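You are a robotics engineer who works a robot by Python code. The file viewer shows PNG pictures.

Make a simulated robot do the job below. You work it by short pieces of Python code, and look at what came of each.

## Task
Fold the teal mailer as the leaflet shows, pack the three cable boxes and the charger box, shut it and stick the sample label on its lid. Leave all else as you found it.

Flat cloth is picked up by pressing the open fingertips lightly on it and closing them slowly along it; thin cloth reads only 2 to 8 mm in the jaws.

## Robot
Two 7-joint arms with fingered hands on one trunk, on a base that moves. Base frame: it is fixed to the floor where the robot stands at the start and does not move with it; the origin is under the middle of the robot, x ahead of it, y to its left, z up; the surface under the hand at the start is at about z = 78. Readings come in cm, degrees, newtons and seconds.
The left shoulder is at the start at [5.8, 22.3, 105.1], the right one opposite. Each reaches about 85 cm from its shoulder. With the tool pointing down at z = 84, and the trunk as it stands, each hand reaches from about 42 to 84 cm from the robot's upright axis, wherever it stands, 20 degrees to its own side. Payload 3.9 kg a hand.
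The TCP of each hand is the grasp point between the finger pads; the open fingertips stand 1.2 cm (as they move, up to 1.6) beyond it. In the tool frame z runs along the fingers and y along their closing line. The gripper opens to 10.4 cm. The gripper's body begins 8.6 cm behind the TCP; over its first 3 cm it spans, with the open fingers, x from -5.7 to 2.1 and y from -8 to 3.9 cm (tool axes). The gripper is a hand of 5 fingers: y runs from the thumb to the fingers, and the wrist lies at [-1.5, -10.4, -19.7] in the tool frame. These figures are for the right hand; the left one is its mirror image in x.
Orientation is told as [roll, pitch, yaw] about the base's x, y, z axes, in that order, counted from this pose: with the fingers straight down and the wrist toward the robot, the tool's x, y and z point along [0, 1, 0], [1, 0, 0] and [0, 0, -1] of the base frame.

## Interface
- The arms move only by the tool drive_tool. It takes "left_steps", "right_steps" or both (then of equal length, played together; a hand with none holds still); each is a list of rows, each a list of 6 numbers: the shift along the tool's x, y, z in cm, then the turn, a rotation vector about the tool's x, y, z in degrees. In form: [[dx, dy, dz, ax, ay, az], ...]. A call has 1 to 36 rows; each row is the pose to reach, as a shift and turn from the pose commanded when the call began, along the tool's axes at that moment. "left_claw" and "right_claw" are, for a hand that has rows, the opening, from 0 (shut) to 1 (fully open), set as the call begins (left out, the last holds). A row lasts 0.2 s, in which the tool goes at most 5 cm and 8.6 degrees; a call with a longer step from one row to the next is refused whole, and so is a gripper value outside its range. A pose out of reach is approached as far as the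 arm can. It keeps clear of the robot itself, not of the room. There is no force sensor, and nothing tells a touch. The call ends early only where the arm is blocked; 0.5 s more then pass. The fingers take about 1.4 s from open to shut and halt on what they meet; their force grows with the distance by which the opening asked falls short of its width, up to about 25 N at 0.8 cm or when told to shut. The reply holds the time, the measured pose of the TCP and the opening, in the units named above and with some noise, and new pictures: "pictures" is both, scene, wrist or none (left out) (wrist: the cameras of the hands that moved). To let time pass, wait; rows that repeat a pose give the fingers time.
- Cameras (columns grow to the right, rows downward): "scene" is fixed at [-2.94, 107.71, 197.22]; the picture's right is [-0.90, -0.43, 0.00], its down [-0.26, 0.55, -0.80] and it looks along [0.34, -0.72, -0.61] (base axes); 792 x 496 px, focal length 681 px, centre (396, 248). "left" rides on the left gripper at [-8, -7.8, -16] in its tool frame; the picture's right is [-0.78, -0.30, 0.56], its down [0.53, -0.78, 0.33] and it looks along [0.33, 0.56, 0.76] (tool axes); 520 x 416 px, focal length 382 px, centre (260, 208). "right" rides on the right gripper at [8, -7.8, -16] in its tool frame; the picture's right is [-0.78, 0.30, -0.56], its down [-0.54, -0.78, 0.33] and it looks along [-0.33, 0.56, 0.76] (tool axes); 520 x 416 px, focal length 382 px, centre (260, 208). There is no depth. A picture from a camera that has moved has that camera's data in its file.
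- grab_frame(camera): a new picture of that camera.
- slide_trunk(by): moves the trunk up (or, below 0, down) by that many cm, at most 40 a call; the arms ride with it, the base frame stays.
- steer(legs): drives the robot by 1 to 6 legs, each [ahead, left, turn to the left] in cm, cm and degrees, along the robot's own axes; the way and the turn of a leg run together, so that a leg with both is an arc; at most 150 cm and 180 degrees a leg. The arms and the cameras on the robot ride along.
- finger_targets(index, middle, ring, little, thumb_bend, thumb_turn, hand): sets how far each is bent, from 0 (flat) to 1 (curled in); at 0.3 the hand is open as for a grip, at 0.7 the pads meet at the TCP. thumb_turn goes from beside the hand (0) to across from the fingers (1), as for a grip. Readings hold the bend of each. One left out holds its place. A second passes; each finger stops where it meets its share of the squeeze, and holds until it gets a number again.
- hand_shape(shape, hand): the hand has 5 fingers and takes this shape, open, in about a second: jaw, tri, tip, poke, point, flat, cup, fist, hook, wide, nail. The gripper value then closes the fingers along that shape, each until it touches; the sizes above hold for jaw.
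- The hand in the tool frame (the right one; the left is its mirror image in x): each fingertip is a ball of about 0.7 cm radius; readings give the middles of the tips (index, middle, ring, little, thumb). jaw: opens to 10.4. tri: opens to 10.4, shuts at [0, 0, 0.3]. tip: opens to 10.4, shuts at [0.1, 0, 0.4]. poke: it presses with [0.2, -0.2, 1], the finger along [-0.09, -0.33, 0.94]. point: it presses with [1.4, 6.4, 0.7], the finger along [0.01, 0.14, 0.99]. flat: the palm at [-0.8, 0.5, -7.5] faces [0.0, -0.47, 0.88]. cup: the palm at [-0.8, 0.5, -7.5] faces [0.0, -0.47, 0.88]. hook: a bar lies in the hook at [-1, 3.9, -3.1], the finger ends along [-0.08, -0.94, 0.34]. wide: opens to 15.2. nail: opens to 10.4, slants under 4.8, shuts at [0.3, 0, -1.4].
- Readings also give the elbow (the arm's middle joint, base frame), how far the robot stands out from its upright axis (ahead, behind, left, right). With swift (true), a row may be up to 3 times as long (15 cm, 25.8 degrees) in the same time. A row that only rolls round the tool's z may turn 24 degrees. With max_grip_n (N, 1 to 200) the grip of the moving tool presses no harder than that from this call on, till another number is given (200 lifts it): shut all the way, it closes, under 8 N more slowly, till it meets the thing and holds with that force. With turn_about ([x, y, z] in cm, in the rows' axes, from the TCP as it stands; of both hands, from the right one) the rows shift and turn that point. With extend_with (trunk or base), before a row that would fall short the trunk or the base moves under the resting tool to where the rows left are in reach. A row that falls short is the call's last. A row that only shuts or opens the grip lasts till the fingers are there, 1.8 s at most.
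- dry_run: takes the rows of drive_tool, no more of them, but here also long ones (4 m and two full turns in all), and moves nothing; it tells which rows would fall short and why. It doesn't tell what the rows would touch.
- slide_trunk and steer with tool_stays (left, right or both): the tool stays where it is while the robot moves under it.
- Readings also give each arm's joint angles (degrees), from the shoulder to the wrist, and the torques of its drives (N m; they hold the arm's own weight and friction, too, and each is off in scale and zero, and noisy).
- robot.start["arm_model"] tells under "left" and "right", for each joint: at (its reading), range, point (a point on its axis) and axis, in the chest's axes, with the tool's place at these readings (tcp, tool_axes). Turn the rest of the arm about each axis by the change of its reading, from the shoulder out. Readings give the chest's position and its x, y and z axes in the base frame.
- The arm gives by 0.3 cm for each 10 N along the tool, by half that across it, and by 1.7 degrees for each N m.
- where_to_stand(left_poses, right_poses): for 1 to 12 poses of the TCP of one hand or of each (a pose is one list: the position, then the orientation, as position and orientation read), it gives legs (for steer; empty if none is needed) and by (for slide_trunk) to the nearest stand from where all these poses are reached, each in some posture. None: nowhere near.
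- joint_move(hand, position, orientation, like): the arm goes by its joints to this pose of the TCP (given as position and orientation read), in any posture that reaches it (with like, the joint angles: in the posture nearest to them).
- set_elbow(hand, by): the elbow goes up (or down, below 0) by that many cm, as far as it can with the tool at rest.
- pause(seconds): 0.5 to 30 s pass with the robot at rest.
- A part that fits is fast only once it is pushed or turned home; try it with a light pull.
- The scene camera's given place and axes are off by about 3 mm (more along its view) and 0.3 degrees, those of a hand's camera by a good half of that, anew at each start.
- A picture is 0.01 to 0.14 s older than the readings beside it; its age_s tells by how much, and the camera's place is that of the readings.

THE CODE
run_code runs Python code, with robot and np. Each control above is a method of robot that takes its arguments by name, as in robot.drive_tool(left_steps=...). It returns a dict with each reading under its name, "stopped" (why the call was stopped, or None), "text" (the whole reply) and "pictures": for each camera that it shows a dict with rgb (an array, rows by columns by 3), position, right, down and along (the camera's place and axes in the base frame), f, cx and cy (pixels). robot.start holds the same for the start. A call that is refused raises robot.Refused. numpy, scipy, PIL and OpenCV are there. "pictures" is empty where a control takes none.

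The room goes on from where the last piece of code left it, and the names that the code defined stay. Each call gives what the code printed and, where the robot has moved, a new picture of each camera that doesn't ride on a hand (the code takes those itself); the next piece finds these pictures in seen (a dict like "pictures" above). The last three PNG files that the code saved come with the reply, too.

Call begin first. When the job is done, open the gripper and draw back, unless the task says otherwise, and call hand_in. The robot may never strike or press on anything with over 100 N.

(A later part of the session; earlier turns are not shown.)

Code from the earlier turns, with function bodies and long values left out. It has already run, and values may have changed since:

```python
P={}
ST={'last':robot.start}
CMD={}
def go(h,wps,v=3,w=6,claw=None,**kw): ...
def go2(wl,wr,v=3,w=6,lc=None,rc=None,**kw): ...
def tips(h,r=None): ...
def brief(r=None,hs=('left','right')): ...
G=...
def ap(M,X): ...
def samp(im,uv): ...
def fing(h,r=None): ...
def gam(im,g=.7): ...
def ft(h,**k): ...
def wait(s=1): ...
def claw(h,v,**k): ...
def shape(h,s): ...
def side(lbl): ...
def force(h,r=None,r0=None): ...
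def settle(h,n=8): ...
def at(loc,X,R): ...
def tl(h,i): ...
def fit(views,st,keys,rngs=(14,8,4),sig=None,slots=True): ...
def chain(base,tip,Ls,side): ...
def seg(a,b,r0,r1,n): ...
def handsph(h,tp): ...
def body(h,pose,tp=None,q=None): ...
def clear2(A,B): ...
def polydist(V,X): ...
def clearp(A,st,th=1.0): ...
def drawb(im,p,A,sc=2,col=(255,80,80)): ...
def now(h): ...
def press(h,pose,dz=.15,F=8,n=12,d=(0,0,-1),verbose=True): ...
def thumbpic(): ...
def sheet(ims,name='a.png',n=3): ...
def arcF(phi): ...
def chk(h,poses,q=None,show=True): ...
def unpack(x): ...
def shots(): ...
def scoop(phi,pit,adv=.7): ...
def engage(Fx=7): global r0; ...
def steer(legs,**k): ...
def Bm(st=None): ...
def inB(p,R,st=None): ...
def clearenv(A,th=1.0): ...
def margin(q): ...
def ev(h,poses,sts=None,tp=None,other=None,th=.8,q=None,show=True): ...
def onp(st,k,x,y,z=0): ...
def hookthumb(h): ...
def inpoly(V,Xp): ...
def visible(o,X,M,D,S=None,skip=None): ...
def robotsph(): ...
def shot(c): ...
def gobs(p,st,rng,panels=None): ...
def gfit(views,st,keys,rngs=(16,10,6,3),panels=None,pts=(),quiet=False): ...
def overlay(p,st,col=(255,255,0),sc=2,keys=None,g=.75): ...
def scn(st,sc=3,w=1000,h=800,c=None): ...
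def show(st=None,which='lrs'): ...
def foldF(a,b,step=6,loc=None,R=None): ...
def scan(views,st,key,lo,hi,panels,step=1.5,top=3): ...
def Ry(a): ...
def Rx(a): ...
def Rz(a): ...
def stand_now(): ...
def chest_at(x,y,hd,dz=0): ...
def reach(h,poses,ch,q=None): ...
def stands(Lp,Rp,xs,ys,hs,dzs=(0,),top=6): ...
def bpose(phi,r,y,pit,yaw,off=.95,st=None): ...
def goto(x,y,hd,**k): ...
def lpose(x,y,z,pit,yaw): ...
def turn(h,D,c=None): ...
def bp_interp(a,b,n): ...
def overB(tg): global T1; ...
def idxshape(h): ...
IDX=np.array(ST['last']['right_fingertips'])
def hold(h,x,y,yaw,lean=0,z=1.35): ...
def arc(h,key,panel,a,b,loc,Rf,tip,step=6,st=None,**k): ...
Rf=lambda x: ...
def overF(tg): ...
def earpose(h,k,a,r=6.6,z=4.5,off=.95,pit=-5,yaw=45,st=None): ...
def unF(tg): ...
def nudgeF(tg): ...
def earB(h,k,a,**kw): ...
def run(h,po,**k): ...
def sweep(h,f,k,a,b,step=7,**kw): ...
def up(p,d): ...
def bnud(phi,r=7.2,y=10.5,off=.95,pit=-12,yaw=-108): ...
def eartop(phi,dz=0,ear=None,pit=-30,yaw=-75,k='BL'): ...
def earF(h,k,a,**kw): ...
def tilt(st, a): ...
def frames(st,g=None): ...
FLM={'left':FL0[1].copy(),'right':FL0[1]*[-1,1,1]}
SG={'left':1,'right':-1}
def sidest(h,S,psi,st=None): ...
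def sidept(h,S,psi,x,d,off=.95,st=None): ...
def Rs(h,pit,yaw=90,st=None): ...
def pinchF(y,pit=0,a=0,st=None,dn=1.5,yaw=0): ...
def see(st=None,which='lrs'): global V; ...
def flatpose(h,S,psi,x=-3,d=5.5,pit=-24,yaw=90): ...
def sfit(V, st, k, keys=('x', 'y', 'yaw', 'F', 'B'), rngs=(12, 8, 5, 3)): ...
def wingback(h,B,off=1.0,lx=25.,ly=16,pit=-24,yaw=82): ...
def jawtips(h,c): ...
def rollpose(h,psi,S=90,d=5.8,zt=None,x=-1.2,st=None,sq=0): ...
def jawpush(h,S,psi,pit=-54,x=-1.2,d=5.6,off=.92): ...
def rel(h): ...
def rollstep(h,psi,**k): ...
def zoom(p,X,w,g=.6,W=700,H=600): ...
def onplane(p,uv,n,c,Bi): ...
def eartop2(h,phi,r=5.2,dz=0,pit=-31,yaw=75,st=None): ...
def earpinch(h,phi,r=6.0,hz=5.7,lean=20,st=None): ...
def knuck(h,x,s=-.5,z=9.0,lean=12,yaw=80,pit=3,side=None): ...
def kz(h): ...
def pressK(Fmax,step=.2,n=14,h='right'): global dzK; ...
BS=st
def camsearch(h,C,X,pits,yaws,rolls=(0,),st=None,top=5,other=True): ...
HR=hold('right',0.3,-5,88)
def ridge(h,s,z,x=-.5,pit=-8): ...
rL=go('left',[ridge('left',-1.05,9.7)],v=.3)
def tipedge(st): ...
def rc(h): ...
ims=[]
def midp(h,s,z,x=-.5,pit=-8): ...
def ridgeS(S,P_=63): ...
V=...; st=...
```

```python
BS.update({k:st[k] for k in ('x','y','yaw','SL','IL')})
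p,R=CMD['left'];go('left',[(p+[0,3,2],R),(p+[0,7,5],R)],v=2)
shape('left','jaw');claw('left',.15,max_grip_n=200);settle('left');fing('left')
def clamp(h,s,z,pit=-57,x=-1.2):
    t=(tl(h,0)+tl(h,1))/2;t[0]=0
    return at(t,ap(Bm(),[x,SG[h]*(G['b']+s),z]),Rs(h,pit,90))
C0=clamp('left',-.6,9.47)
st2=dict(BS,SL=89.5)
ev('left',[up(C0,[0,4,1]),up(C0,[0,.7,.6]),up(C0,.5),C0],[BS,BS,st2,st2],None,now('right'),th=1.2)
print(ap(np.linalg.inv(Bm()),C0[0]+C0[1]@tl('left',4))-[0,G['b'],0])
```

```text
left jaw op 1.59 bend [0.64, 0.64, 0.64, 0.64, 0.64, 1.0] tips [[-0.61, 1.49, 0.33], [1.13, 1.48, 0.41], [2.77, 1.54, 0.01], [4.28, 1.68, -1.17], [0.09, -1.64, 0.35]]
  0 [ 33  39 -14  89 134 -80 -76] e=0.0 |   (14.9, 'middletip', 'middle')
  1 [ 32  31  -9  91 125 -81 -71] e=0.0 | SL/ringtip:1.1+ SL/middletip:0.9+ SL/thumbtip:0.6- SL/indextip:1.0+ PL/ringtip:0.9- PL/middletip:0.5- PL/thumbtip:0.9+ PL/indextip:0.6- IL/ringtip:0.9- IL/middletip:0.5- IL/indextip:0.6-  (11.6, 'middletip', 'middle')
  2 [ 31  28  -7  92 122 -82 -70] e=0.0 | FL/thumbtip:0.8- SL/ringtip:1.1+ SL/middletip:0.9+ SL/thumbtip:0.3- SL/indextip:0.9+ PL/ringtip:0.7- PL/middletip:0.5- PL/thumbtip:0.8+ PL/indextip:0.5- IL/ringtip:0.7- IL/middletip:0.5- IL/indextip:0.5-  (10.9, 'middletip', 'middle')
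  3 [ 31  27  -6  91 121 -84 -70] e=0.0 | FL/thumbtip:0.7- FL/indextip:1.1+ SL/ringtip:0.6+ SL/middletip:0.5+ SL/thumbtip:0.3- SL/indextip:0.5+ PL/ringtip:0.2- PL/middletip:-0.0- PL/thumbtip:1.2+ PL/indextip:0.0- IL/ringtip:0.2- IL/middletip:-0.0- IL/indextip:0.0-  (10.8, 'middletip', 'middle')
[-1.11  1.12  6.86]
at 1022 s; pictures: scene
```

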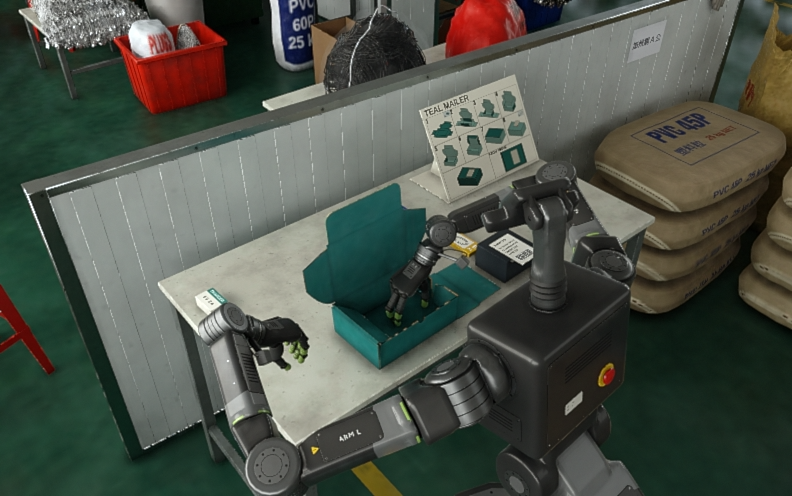

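```python
go('left',[up(C0,[0,4,1.2]),up(C0,[0,1,.9])],v=2,w=8)
go('left',[up(C0,[0,0,.8])],v=.4)
rL=go('left',[up(C0,.5)],v=.3)
for dz in (.25,0,-.2,-.4,-.6,-.8,-1.0):
    go('left',[up(C0,dz)]);f=force('left',None,rL);t=rel('left');print(dz,t[0],t[1],t[4],f)
    if f[2]>12: break
V=shots();st=gfit(V,dict(BS,SL=89),['x','y','yaw','SL','IL'],rngs=(20,12,6,3));print(tipedge(st));show(st,'lr')
```

```text
0.25 [-1.57 -0.51  9.68] [ 0.17 -0.56  9.63] [-0.87  1.18  7.04] [-0.23 -0.65  0.02]
0 [-1.64 -0.54  9.57] [ 0.1  -0.59  9.52] [-0.93  1.15  6.93] [-0.49  0.17  0.52]
-0.2 [-1.65 -0.67  9.34] [ 0.1  -0.71  9.33] [-0.95  1.11  6.61] [-0.43 -1.94  1.9 ]
-0.4 [-1.64 -0.71  9.36] [ 0.11 -0.75  9.35] [-0.94  1.07  6.63] [-0.05 -1.68  4.09]
-0.6 [-1.54 -0.86  9.27] [ 0.15 -0.76  9.33] [-0.95  0.98  6.59] [-1.13 -1.53  5.37]
-0.8 [-1.79 -0.75  9.16] [-0.13 -0.77  9.22] [-1.19  0.96  6.89] [-1.29 -1.75  8.24]
-1.0 [-1.72 -0.9   9.24] [ 0.03 -0.82  9.3 ] [-0.95  1.01  6.76] [-1.14 -1.71  9.2 ]
[144, 74, 323] med 0.58 {'x': -11.78, 'y': -0.46, 'yaw': -0.93, 'SL': 90.89, 'IL': 96.7}
[ 0.   -3.61  1.13]
at 1030 s; pictures: scene, l.png, r.png
```

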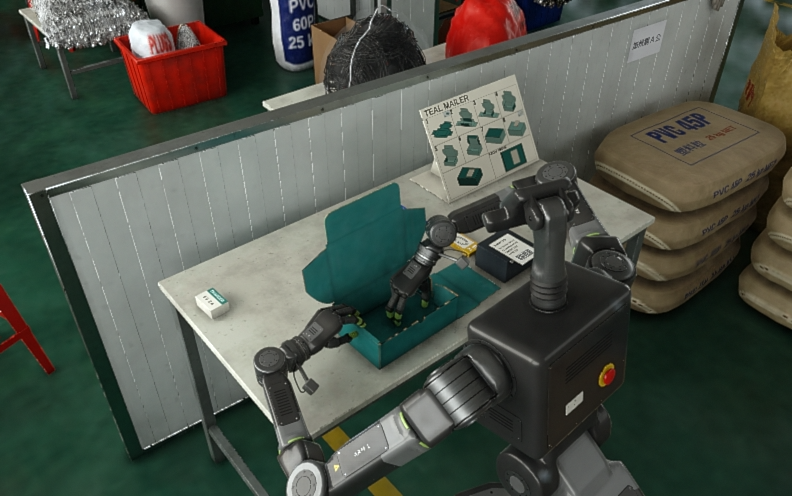

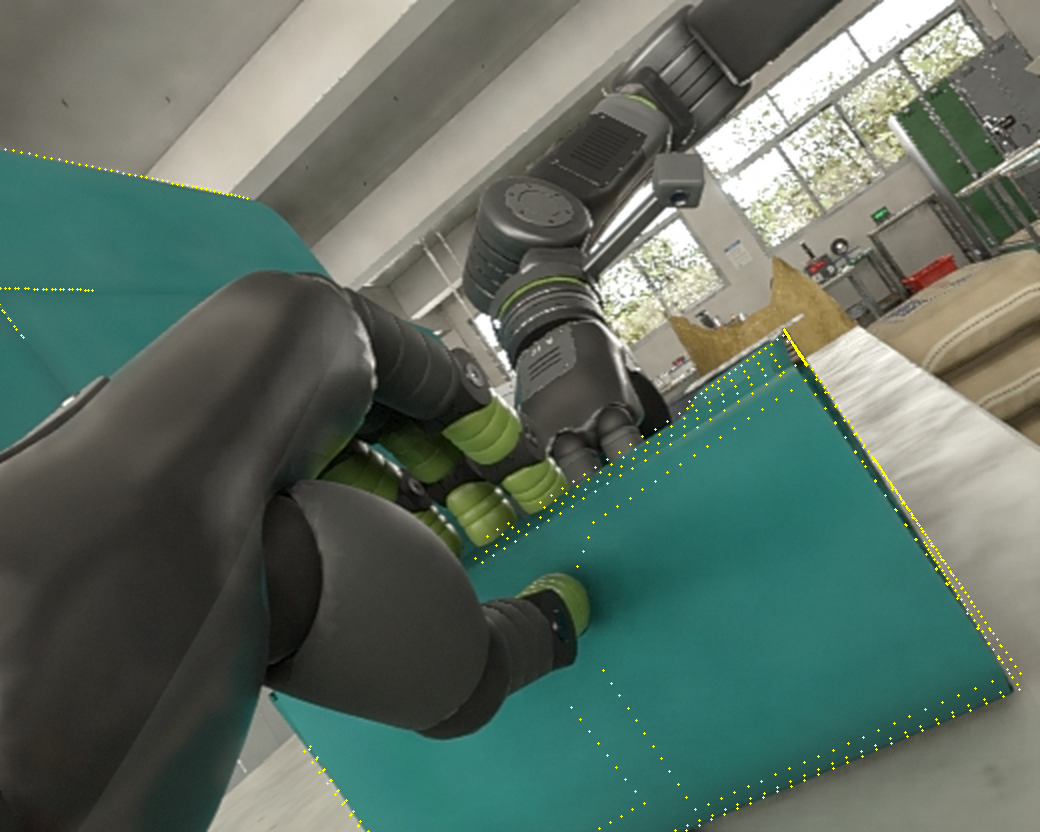

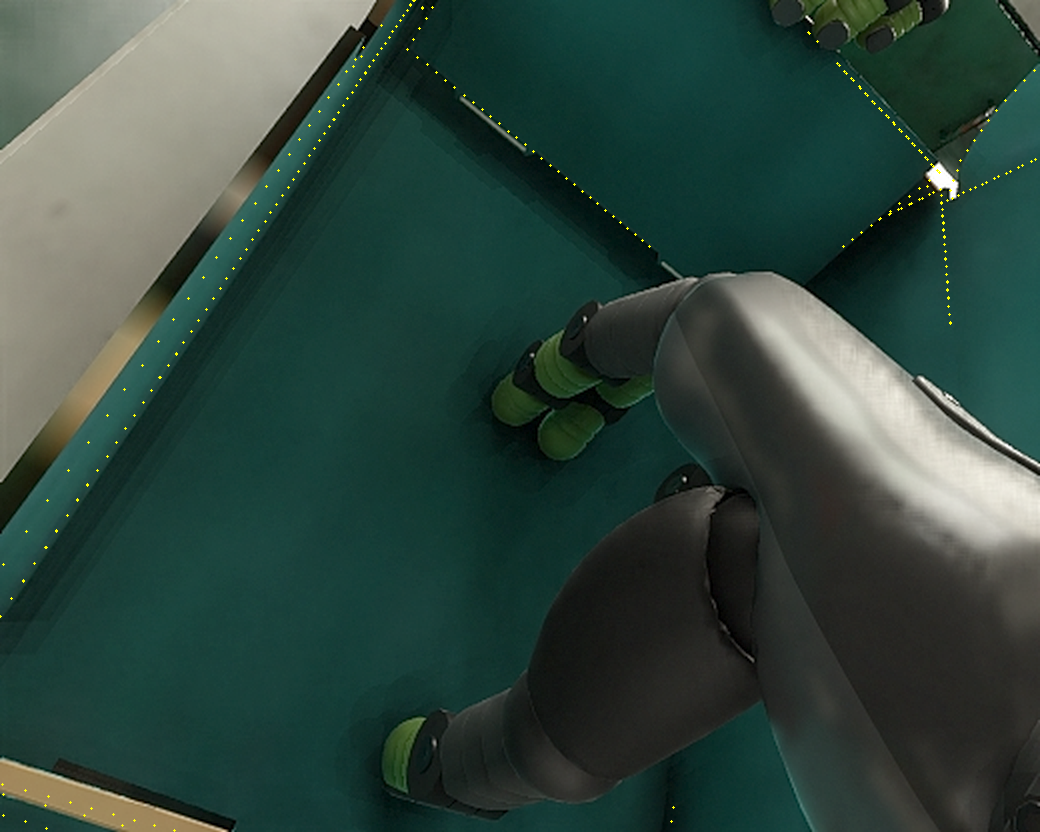

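```python
go('left',[up(C0,.3)],v=.4)
go('left',[clamp('left',-1.1,9.6)],v=.3)
for s,z in ((-1.1,9.15),(-.8,9.05),(-.5,9.0),(-.2,8.95),(.1,8.9)):
    go('left',[clamp('left',s,z)],v=.3);f=force('left',None,rL);t=rel('left');print(s,z,t[0],t[1],t[4],f)
V=shots();st=gfit(V,dict(BS,SL=86,IL=70),['x','y','yaw','SL','IL'],rngs=(20,12,6,3));print(tipedge(st));show(st,'rs')
```

```text
-1.1 9.15 [-1.51 -0.9   9.36] [ 0.11 -0.92  9.38] [-1.02  0.88  6.9 ] [-0.38  4.37  2.73]
-0.8 9.05 [-1.61 -0.91  9.26] [ 0.09 -0.87  9.35] [-1.05  1.    6.76] [-0.16  0.09  2.65]
-0.5 9.0 [-1.67 -0.61  9.27] [ 0.06 -0.67  9.44] [-1.11  1.29  6.77] [ 0.45 -3.68  4.49]
-0.2 8.95 [-1.73 -0.64  9.28] [-0.01 -0.67  9.21] [-1.21  1.35  6.65] [ 1.62 -6.22  6.22]
0.1 8.9 [-1.83  0.51  9.36] [-0.11  0.27  9.34] [-1.19  2.15  6.84] [-0.04 -4.09  9.61]
[136, 72, 324] med 0.59 {'x': -11.69, 'y': -0.49, 'yaw': -0.9, 'SL': 87.66, 'IL': 81.66}
[ 0.   -5.37  2.45]
at 1037 s; pictures: scene, r.png, s.png
```

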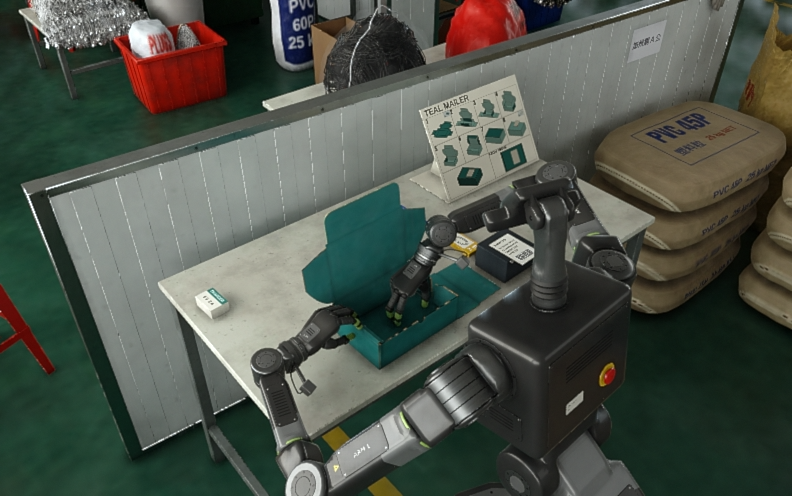

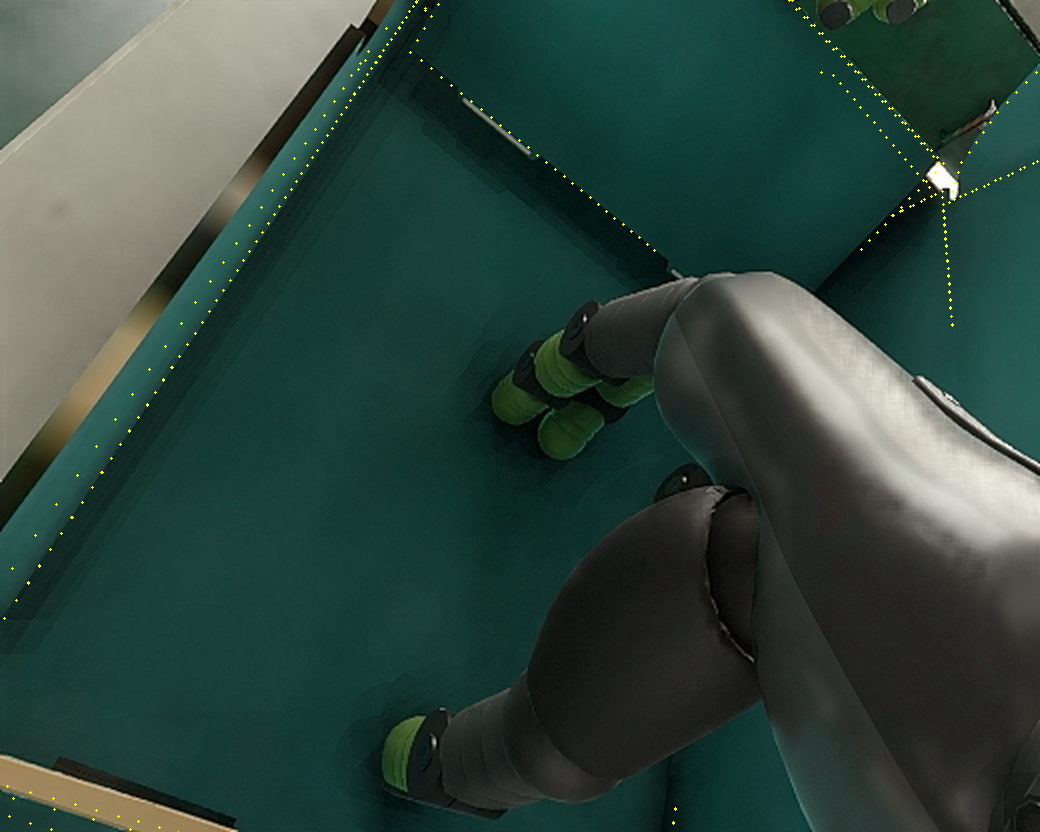

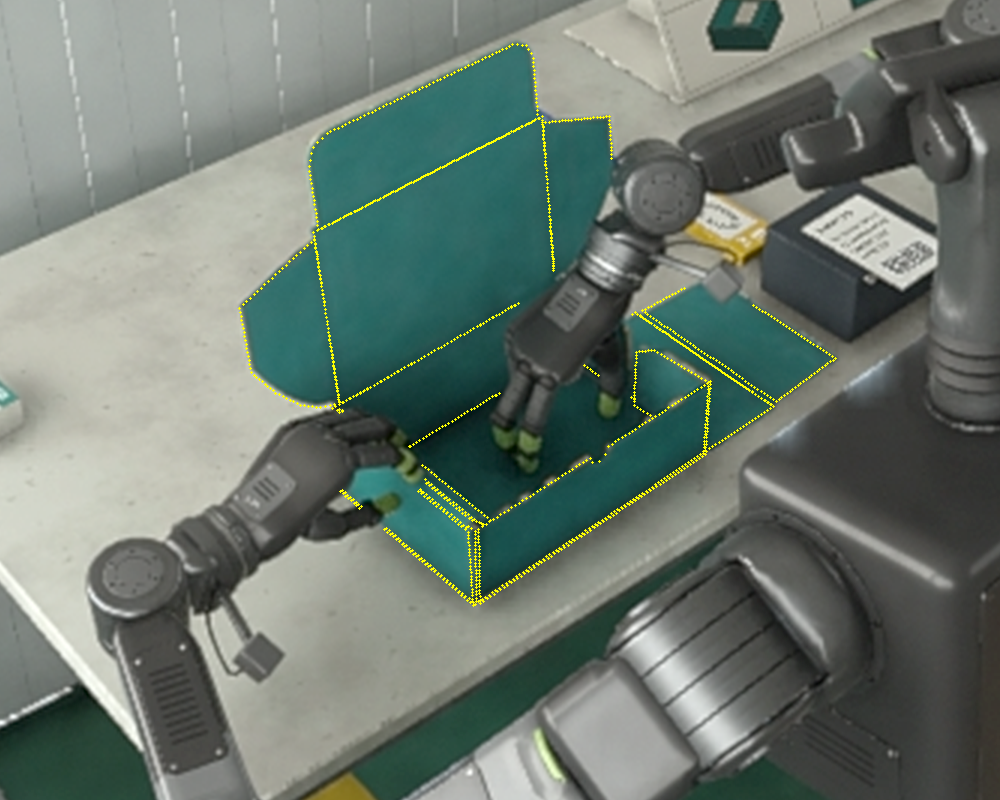

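```python
p,R=CMD['left'];go('left',[(p+[0,.5,1.5],R),(p+[0,7,5],R),(p+[0,12,3],Rs('left',-8,90))],v=2,w=8)
shape('left','flat');ft('left',thumb_bend=0,thumb_turn=0);settle('left')
go('left',[ridge('left',4,13),ridge('left',-1.05,11.5),ridge('left',-1.05,9.9)],v=2)
rL=go('left',[ridge('left',-1.05,9.45)],v=.3)
for s,z in ((-.85,9.15),(-.45,9.05),(0,8.95),(.25,8.9),(.5,8.85),(.7,8.9)):
    go('left',[ridge('left',s,z)],v=.3);print(s,z,rc('left'),force('left',None,rL))
go('left',[ridge('left',.8,9.6),ridge('left',1,11)],v=.4)
V=shots();st=gfit(V,dict(BS,SL=86,IL=68),['x','y','yaw','SL','IL'],rngs=(20,12,6,3));print(tipedge(st));show(st,'rs')
```

```text
-0.85 9.15 [-0.81  9.21] [ 0.33 -1.12 -0.11]
-0.45 9.05 [-0.54  9.24] [ 0.38 -4.07  0.51]
0 8.95 [-0.28  9.12] [ 0.58 -7.48  2.16]
0.25 8.9 [-0.15  9.12] [ 0.73 -7.54  3.3 ]
0.5 8.85 [0.1  9.11] [ 1.29 -9.63  3.08]
0.7 8.9 [0.4  9.29] [ 1.39 -9.27  3.13]
[73, 66, 343] med 0.66 {'x': -11.89, 'y': -0.5, 'yaw': -1.08, 'SL': 85.83, 'IL': 67.5}
[ 0.   -6.65  4.12]
at 1052 s; pictures: scene, r.png, s.png
```

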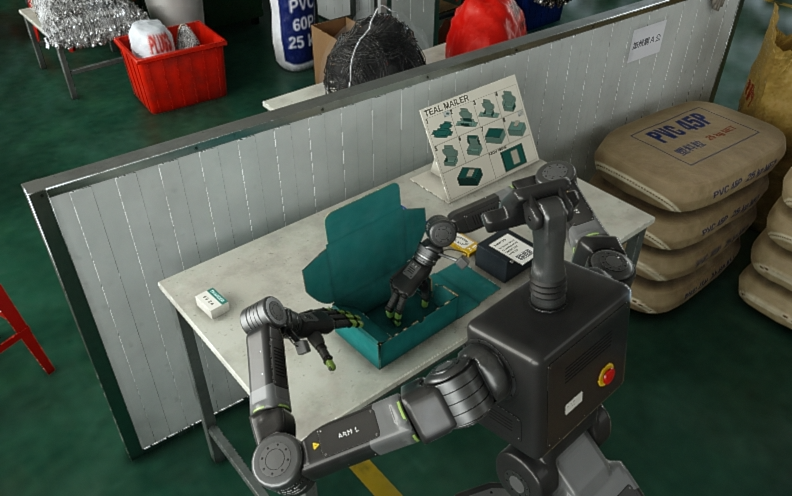

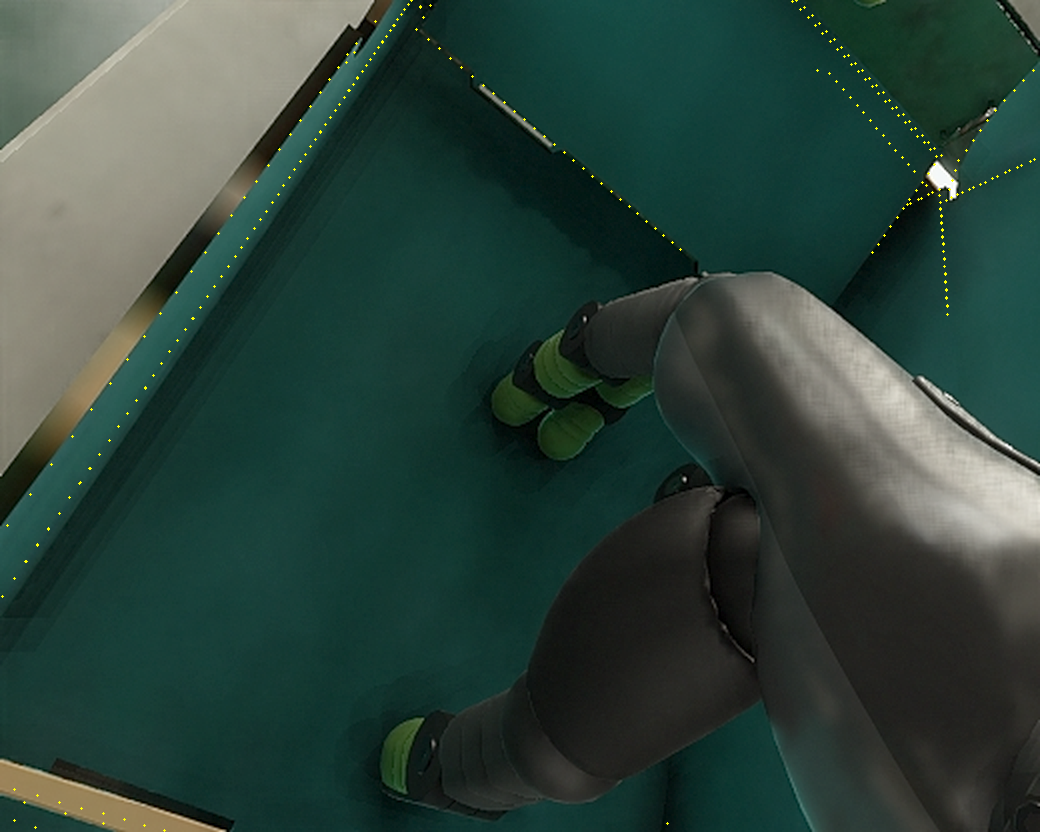

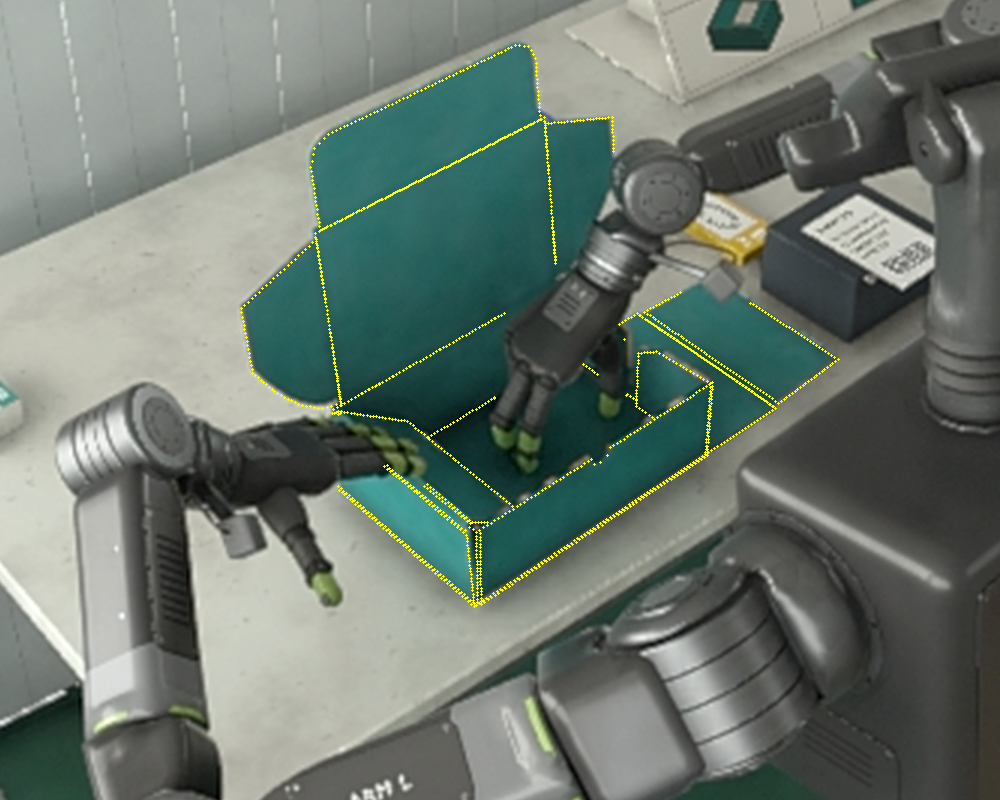

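```python
BS.update({k:st[k] for k in ('x','y','yaw','SL','IL')})
p,R=CMD['left'];go('left',[(p+[0,8,1],R)],v=3)
shape('left','jaw');claw('left',.15,max_grip_n=200)
go('right',[up(HR,.5)],v=.5)
go('right',[up(HR,[-1,0,12])],v=2.5)
idxshape('right');settle('left')
def under(beta,pit=-10,x=-1,dd=1.3,back=0,dz=0,S=86,h='right',g=1):
    I=ridgeS(S);th=np.radians(44+pit);b=np.radians(beta)
    E=I+8.17*np.array([-np.cos(b),np.sin(b)])+.1*np.array([-np.sin(b),-np.cos(b)])
    T=E+.78*np.array([-np.sin(th),-np.cos(th)])+(dd-back)*np.array([np.cos(th),-np.sin(th)])+[0,dz]
    return at(tl(h,0),ap(Bm(),[x,g*(G['b']+T[0]),T[1]]),Rs(h,pit,90))
b0=180-(BS['SL']+BS['PL']+BS['IL']);print(b0)
for pit in (-4,-10):
    w=[up(under(b0,pit,back=3.5,dz=-.6),7),under(b0,pit,back=3.5,dz=-.6),under(b0,pit,dz=-.6),under(b0,pit)]
    print(pit,ev('right',w+[under(0,pit),under(20,pit)],[BS]*4+[dict(BS,IL=31),dict(BS,IL=11)],None,None,th=1.5))
```

```text
right fingers op 8.55 bend [0.0, 0.93, 0.95, 0.96, 1.0, 1.0] tips [[1.21, 9.67, -2.51], [-0.96, -0.29, -4.74], [-2.48, -0.7, -5.51], [-3.78, -0.84, -6.19], [0.59, -0.22, -4.05]]
-36.329999999999984
  0 [ 93  43 -84 104 108 -57 -35] e=0.0 |   
  1 [ 78  42 -76 102  98 -58 -37] e=0.0 | IL/indextip:1.4- BR/thumb:1.4+ FR/thumb:0.1+  
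  2 [ 72  36 -72 100  91 -60 -35] e=0.0 | base/thumb:0.8+ base/thumbtip:0.9+ base/indextip:0.8+ base/middle:1.1+ base/middletip:1.1+ base/ring:1.5+ IL/index:-0.4+ IL/indextip:-0.4+ table/thumb:1.0 table/thumbtip:1.0 table/indextip:1.0 table/middle:1.3 table/middletip:1.3 
  3 [ 69  36 -68 100  90 -63 -35] e=0.0 | base/thumb:1.4+ base/thumbtip:1.5+ base/indextip:1.4+ IL/index:-0.7- IL/indextip:-0.7-  
  4 [ 72  38 -63 103  93 -68 -33] e=0.0 | IL/index:-0.6- IL/indextip:-0.6-  
  5 [ 75  37 -62 103  94 -71 -30] e=0.0 | IL/index:-0.6- IL/indextip:-0.6-  
-4 (0.00028161720651216594, 40.09750413633718)
  0 [ 88  45 -81 104 111 -53 -40] e=0.0 |   
  1 [ 72  43 -73 101 101 -54 -44] e=0.0 | IL/indextip:1.5- BR/thumb:1.1+ BR/wrist:0.9- FR/thumb:-0.1+  
  2 [ 66  37 -68  99  94 -56 -41] e=0.0 | base/thumb:-0.4+ base/thumbtip:-0.4+ base/indextip:0.9+ base/ringtip:0.6+ base/middle:0.2+ base/middletip:0.2+ base/ring:0.6+ IL/index:-0.4+ IL/indextip:-0.4+ BR/wrist:0.4+ table/thumb:-0.2 table/thumbtip:-0.2 table/indextip:1.1 table/ringtip:0.8 table/middle:0.4 table/middletip:0.4 table/ring:0.8 printer/forearm:0.6 
  3 [ 64  36 -63  99  92 -60 -41] e=0.0 | base/thumb:0.2+ base/thumbtip:0.2+ base/ringtip:1.2+ base/middle:0.8+ base/middletip:0.8+ base/ring:1.2+ IL/index:-0.7- IL/indextip:-0.7- BR/wrist:0.8+ table/thumb:0.4 table/thumbtip:0.4 table/ringtip:1.4 table/middle:1.0 table/middletip:1.0 table/ring:1.4 printer/forearm:0.0 
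  4 [ 66  38 -59 103  94 -65 -38] e=0.0 | IL/index:-0.6- IL/indextip:-0.6- FR/thumb:1.4+  
  5 [ 69  37 -57 103  95 -68 -35] e=0.0 | IL/index:-0.6- IL/indextip:-0.6-  
-10 (0.00029791269247201176, 40.06467039994101)
at 1070 s; pictures: scene
```

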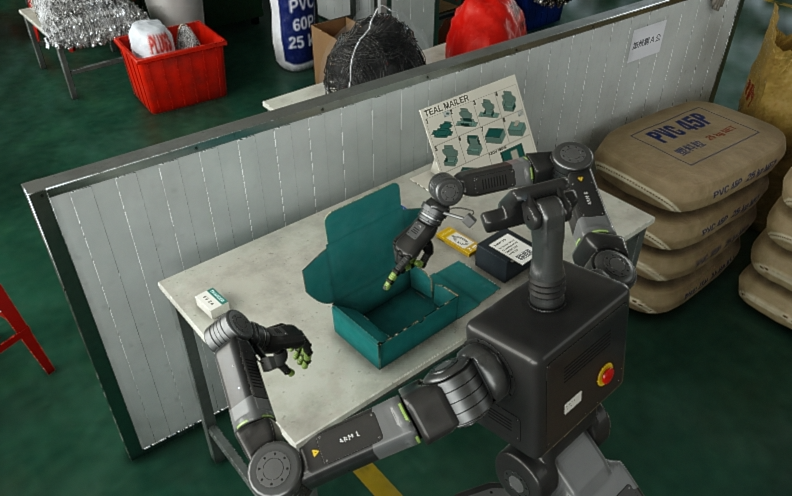

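```python
w=[up(under(b0,2,back=2.3,dz=-.3),8),up(under(b0,2,back=2.3,dz=-.3),3),under(b0,2,back=2.3,dz=-.3),under(b0,-2,dz=-.6)]
print(ev('right',w,BS,None,None,th=1.5))
go('right',w[:3],v=2)
go('right',w[3:],v=.7)
C1=clamp('left',-.25,9.47)
go('left',[up(C1,[0,4,1.2]),up(C1,[0,1,.9]),up(C1,[0,0,.5])],v=1.5,w=8)
print(rel('left'));print(np.array([ap(np.linalg.inv(Bm()),x) for x in tips('right')])[0]-[0,G['b'],0])
V=shots();st=gfit(V,BS,['x','y','yaw','SL','IL'],rngs=(12,6,3));print(tipedge(st));show(st,'rs')
```

```text
0 [ 98  39 -86 103 106 -62 -29] e=0.0 |   
  1 [ 86  39 -78 103  97 -64 -30] e=0.0 |   
  2 [ 78  38 -74 102  92 -65 -31] e=0.0 | IL/index:1.3- IL/indextip:0.5-  
  3 [ 71  35 -70 100  89 -63 -34] e=0.0 | base/thumb:1.2+ base/thumbtip:1.3+ base/indextip:0.8+ base/middle:1.4+ base/middletip:1.4+ IL/index:-0.4+ IL/indextip:-0.4+ table/thumb:1.4 table/thumbtip:1.5 table/indextip:1.0 
(0.0002692695097148504, 41.12420507139194)
[[-1.49 -0.17  9.79]
 [ 0.22 -0.15  9.76]
 [ 1.76  0.05  9.99]
 [ 3.45  0.99 10.83]
 [-0.94  1.61  7.17]]
[-0.99 -6.    1.47]
[122, 49, 322] med 0.60 {'x': -11.81, 'y': -0.52, 'yaw': -0.86, 'SL': 86.8, 'IL': 69.5}
[-0.   -6.54  3.78]
at 1077 s; pictures: scene, r.png, s.png
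```

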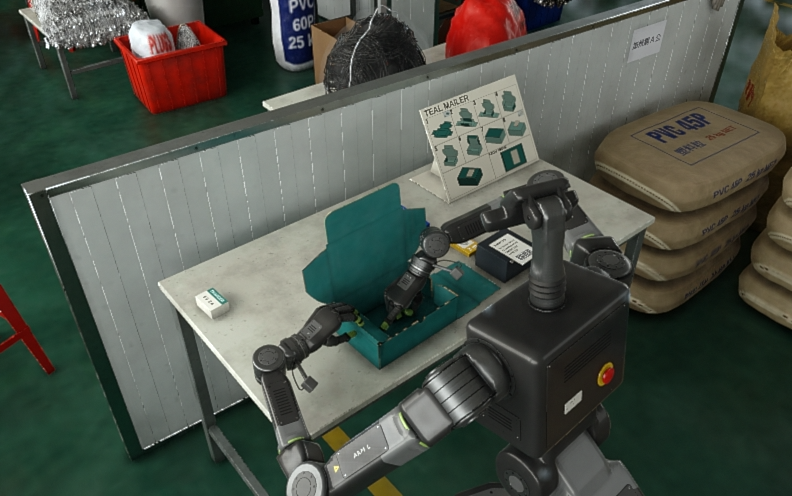

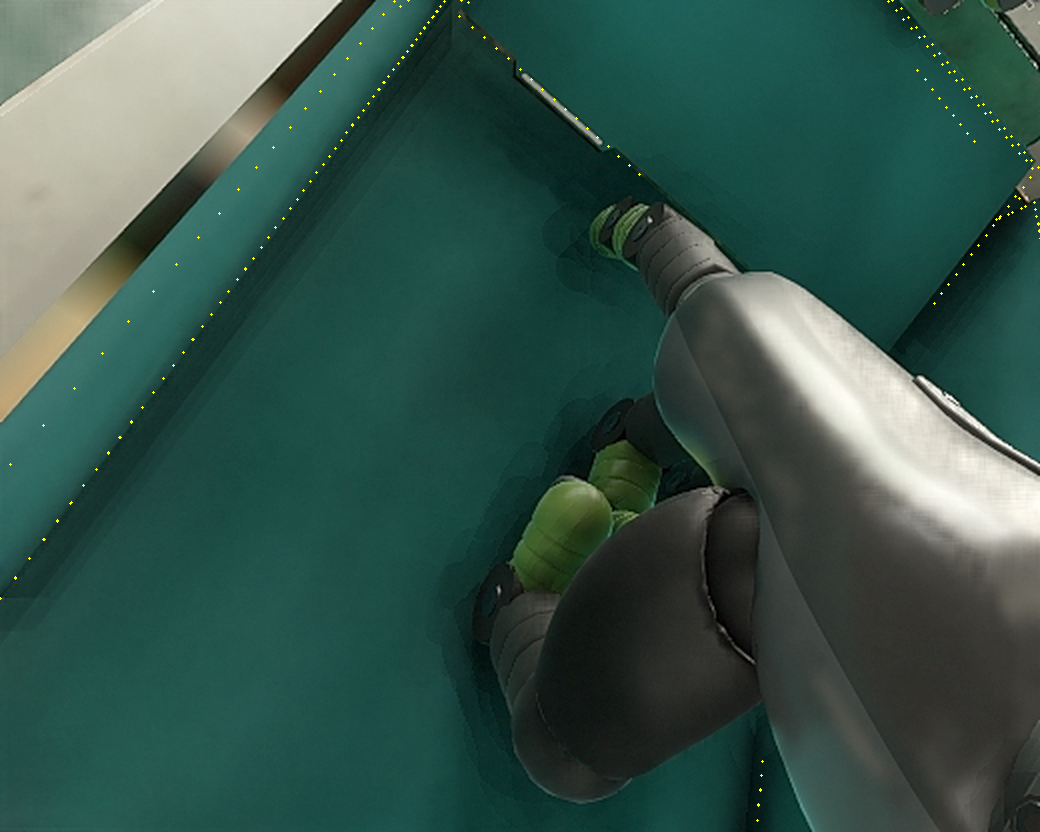

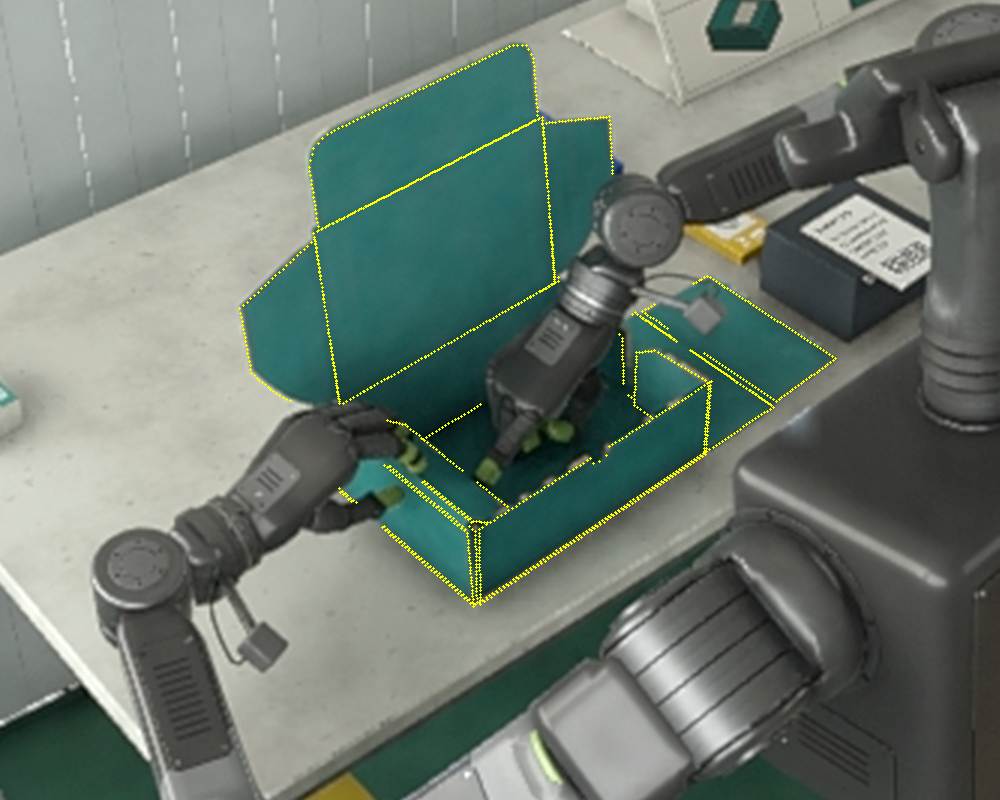

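```python
go('right',[under(-37.5,-2,dd=1.9,dz=-.1)],v=.5)
rL=ST['last']
go('left',[up(C1,-.1)],v=.3)
for beta,dz,pit in ((-30,-.25,-3),(-22,-.5,-5),(-12,-.9,-8)):
    go2([up(C1,dz)],[under(beta,pit,dd=1.8)],v=.5,w=2)
    t=rel('left');print(beta,t[0],t[1],t[4],force('left',None,rL))
V=shots();st=gfit(V,dict(BS,IL=40),['x','y','yaw','SL','IL'],rngs=(20,12,6,3));print(tipedge(st));show(st,'lrs')
```

```text
-30 [-1.48 -0.32  9.32] [ 0.16 -0.33  9.42] [-0.96  1.44  6.78] [ 1.42 -1.2   5.09]
-22 [-1.51 -0.41  9.31] [ 0.25 -0.25  9.48] [-0.88  1.41  6.74] [ 1.57 -1.33  7.25]
-12 [-1.55 -0.26  9.27] [ 0.16 -0.21  9.25] [-0.95  1.44  7.1 ] [ 0.1   4.2  12.46]
[135, 88, 332] med 0.50 {'x': -11.85, 'y': -0.33, 'yaw': -0.95, 'SL': 88.21, 'IL': 56.02}
[ 0.   -7.66  5.23]
at 1083 s; pictures: scene, l.png, r.png, s.png
```

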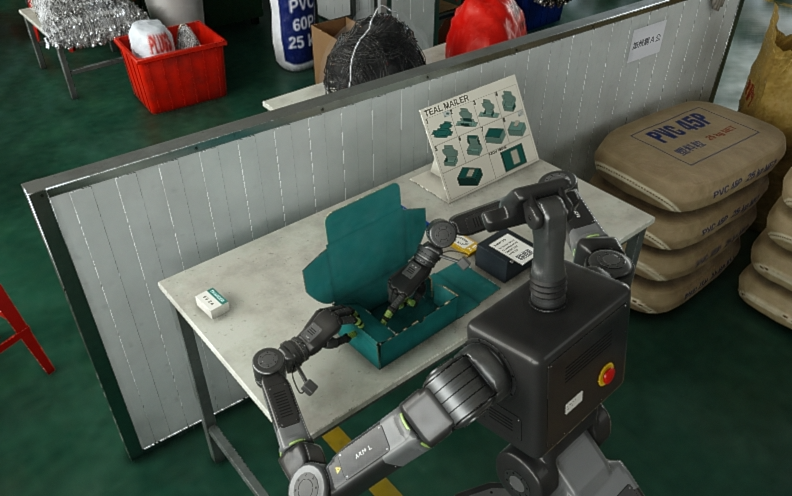

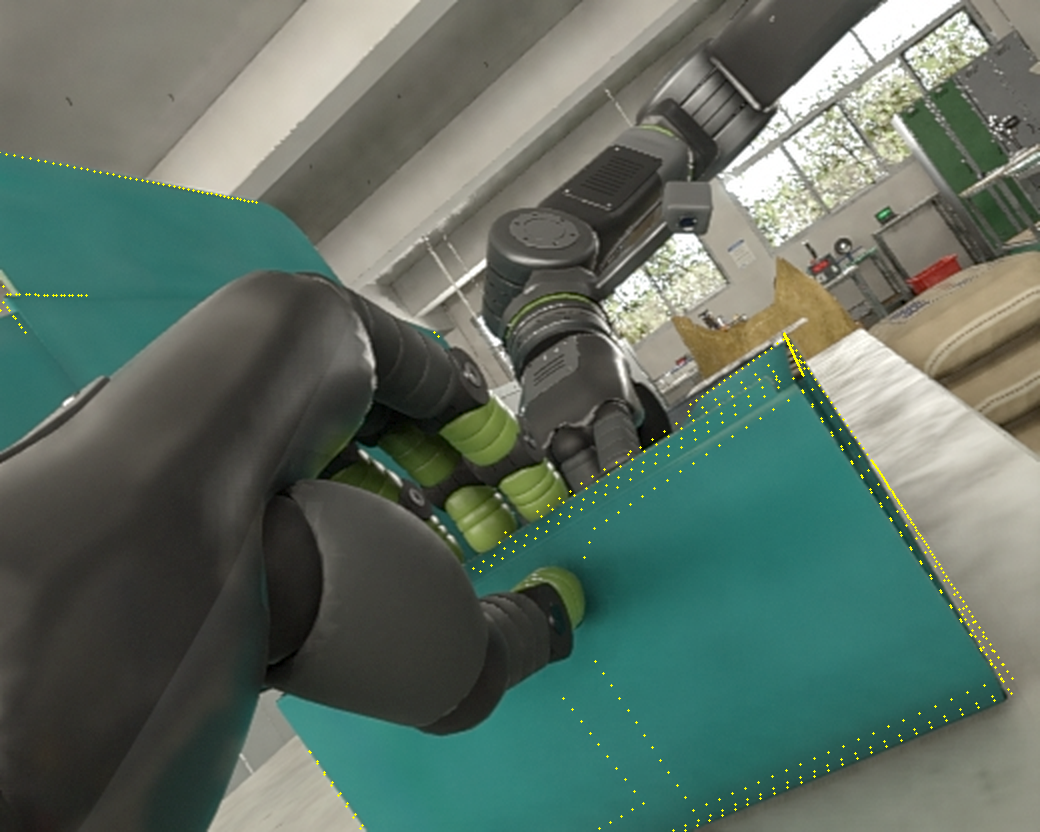

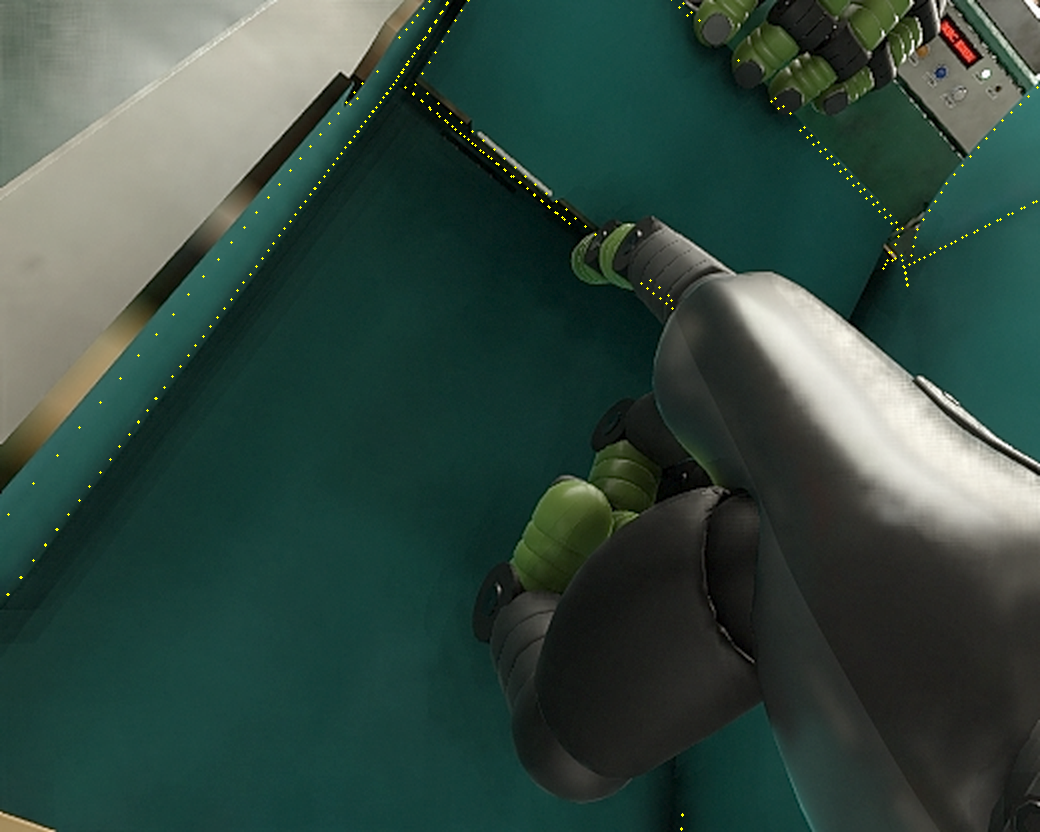

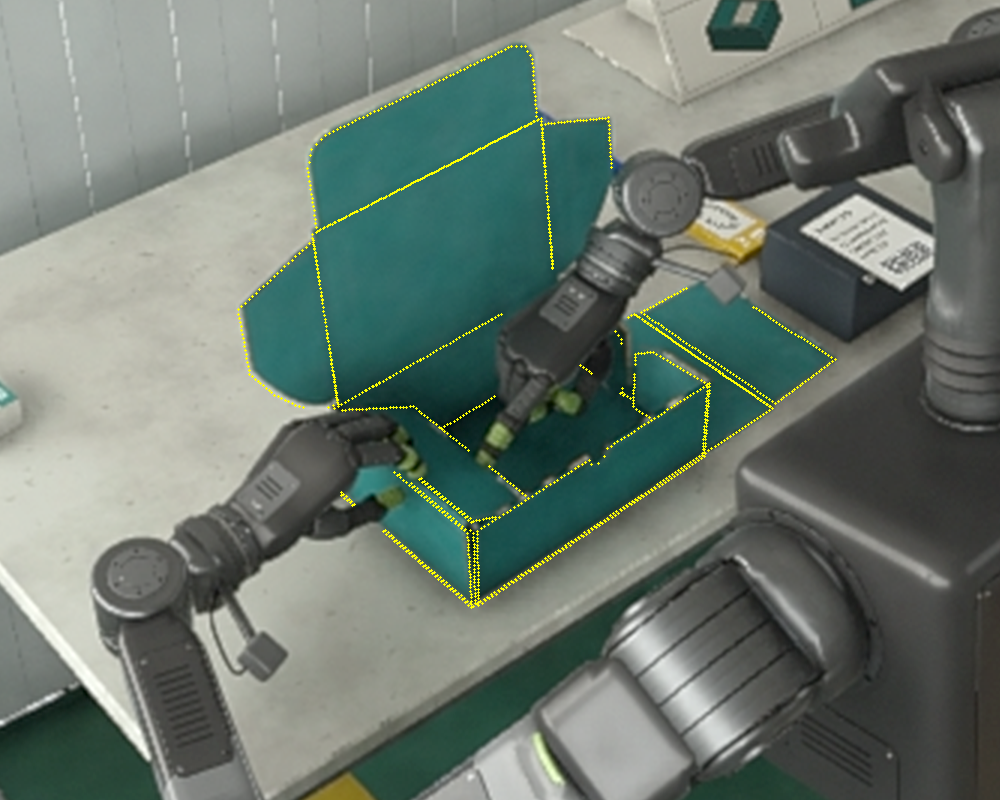

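```python
def rrel(h='right',g=1):
    t=np.array([ap(np.linalg.inv(Bm()),x) for x in tips(h)]);t[:,1]=g*t[:,1]-G['b'];return t
print(rrel()[0]);fing('right');brief()
print(ap(np.linalg.inv(Bm()),CMD['right'][0]+CMD['right'][1]@IDX[0])-[0,G['b'],0])
sheet([zoom(P['scene'],ap(Bm(),[-1,5,6]),14,.55),zoom(P['right'],ap(Bm(),[-2,5,5.5]),10,.5)],'a.png',2)
```

```text
[-0.97 -7.27  4.63]
right fingers op 8.08 bend [0.07, 0.93, 0.95, 0.96, 1.0, 1.0] tips [[1.16, 9.07, -1.89], [-0.96, -0.29, -4.74], [-2.48, -0.7, -5.51], [-3.78, -0.84, -6.19], [0.59, -0.22, -4.05]]
t=1082.6 
 l p=[-12.57  13.38   8.18] o=[  0.4 -57.3 -91.4] op=1.68 err=[0.26 0.12 0.71] aerr=0.4 j=[ 35  43 -25  91 140 -71 -82] el=[-40  44   6]
 r p=[-11.69  -3.65   1.54] o=[ 0.1 -7.7 89.4] op=8.08 err=[ 0.01 -0.06 -0.21] aerr=0.6 j=[  99   40 -105  101  118  -39  -46] el=[-26 -41  28]
[-0.96 -6.77  5.5 ]
at 1083 s; pictures: a.png
```

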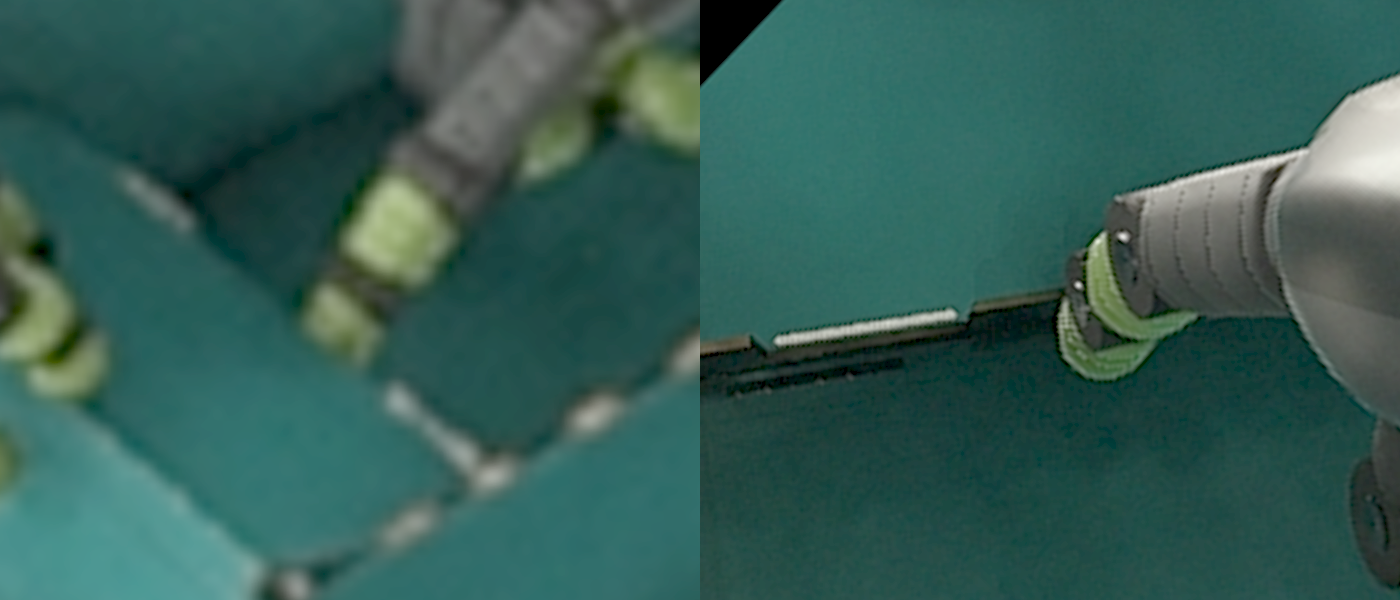

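```python
def under(beta,pit=-10,x=-1,dd=1.3,back=0,dz=0,S=86,h='right',g=1):
    I=ridgeS(S);th=np.radians(44+pit);b=np.radians(beta)
    E=I+8.17*np.array([-np.cos(b),np.sin(b)])+.1*np.array([-np.sin(b),-np.cos(b)])
    T=E+.78*np.array([-np.sin(th),-np.cos(th)])+(dd-back)*np.array([np.cos(th),-np.sin(th)])+[0,dz]
    return at(IDX[0],ap(Bm(),[x,g*(G['b']+T[0]),T[1]]),Rs(h,pit,90))
seq_=[(-8,-12,1.9),(0,-16,2.1),(10,-20,2.3),(20,-22,2.4)]
print(ev('right',[under(b,p_,dd=d_) for b,p_,d_ in seq_],dict(BS,IL=90,PL=90),IDX,now('left'),th=1.5))
for b,p_,d_ in seq_[:3]:
    go('right',[under(b,p_,dd=d_)],v=.5,w=2)
    t=rel('left');print(b,rrel()[0],t[0],t[1],t[4],force('left',None,rL))
V=shots();st=gfit(V,dict(BS,IL=30),['x','y','yaw','SL','IL'],rngs=(20,12,6,3));print(tipedge(st));show(st,'lrs')
```

```text
0 [ 80  42 -82 101 107 -48 -44] e=0.0 |   (6.0, 'indextip', 'indextip')
  1 [ 70  41 -69 101 104 -53 -45] e=0.0 |   (5.4, 'indextip', 'indextip')
  2 [ 63  39 -59 101 102 -56 -46] e=0.0 |  printer/forearm:1.1 (4.7, 'indextip', 'indextip')
  3 [ 60  37 -54 101 100 -58 -45] e=0.0 |  printer/forearm:0.3 (4.1, 'indextip', 'indextip')
(0.00033252487844105227, 43.064892079386496)
-8 [-0.93 -7.2   5.09] [-1.56 -0.08  9.22] [0.09 0.04 9.28] [-0.96  1.62  7.04] [-0.45  8.08 13.03]
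0 [-0.88 -7.33  5.72] [-1.55 -0.04  9.23] [0.1  0.09 9.3 ] [-0.99  1.75  7.04] [-0.61  9.91 13.02]
10 [-0.67 -6.54  7.99] [-1.57  0.02  9.19] [0.25 0.   9.46] [-0.96  1.86  6.68] [ 0.56  9.88 10.6 ]
[162, 85, 354] med 1.05 {'x': -11.45, 'y': -1.88, 'yaw': 0.42, 'SL': 72.59, 'IL': 40.8}
[ 0.   -6.12  9.27]
at 1086 s; pictures: scene, l.png, r.png, s.png
```

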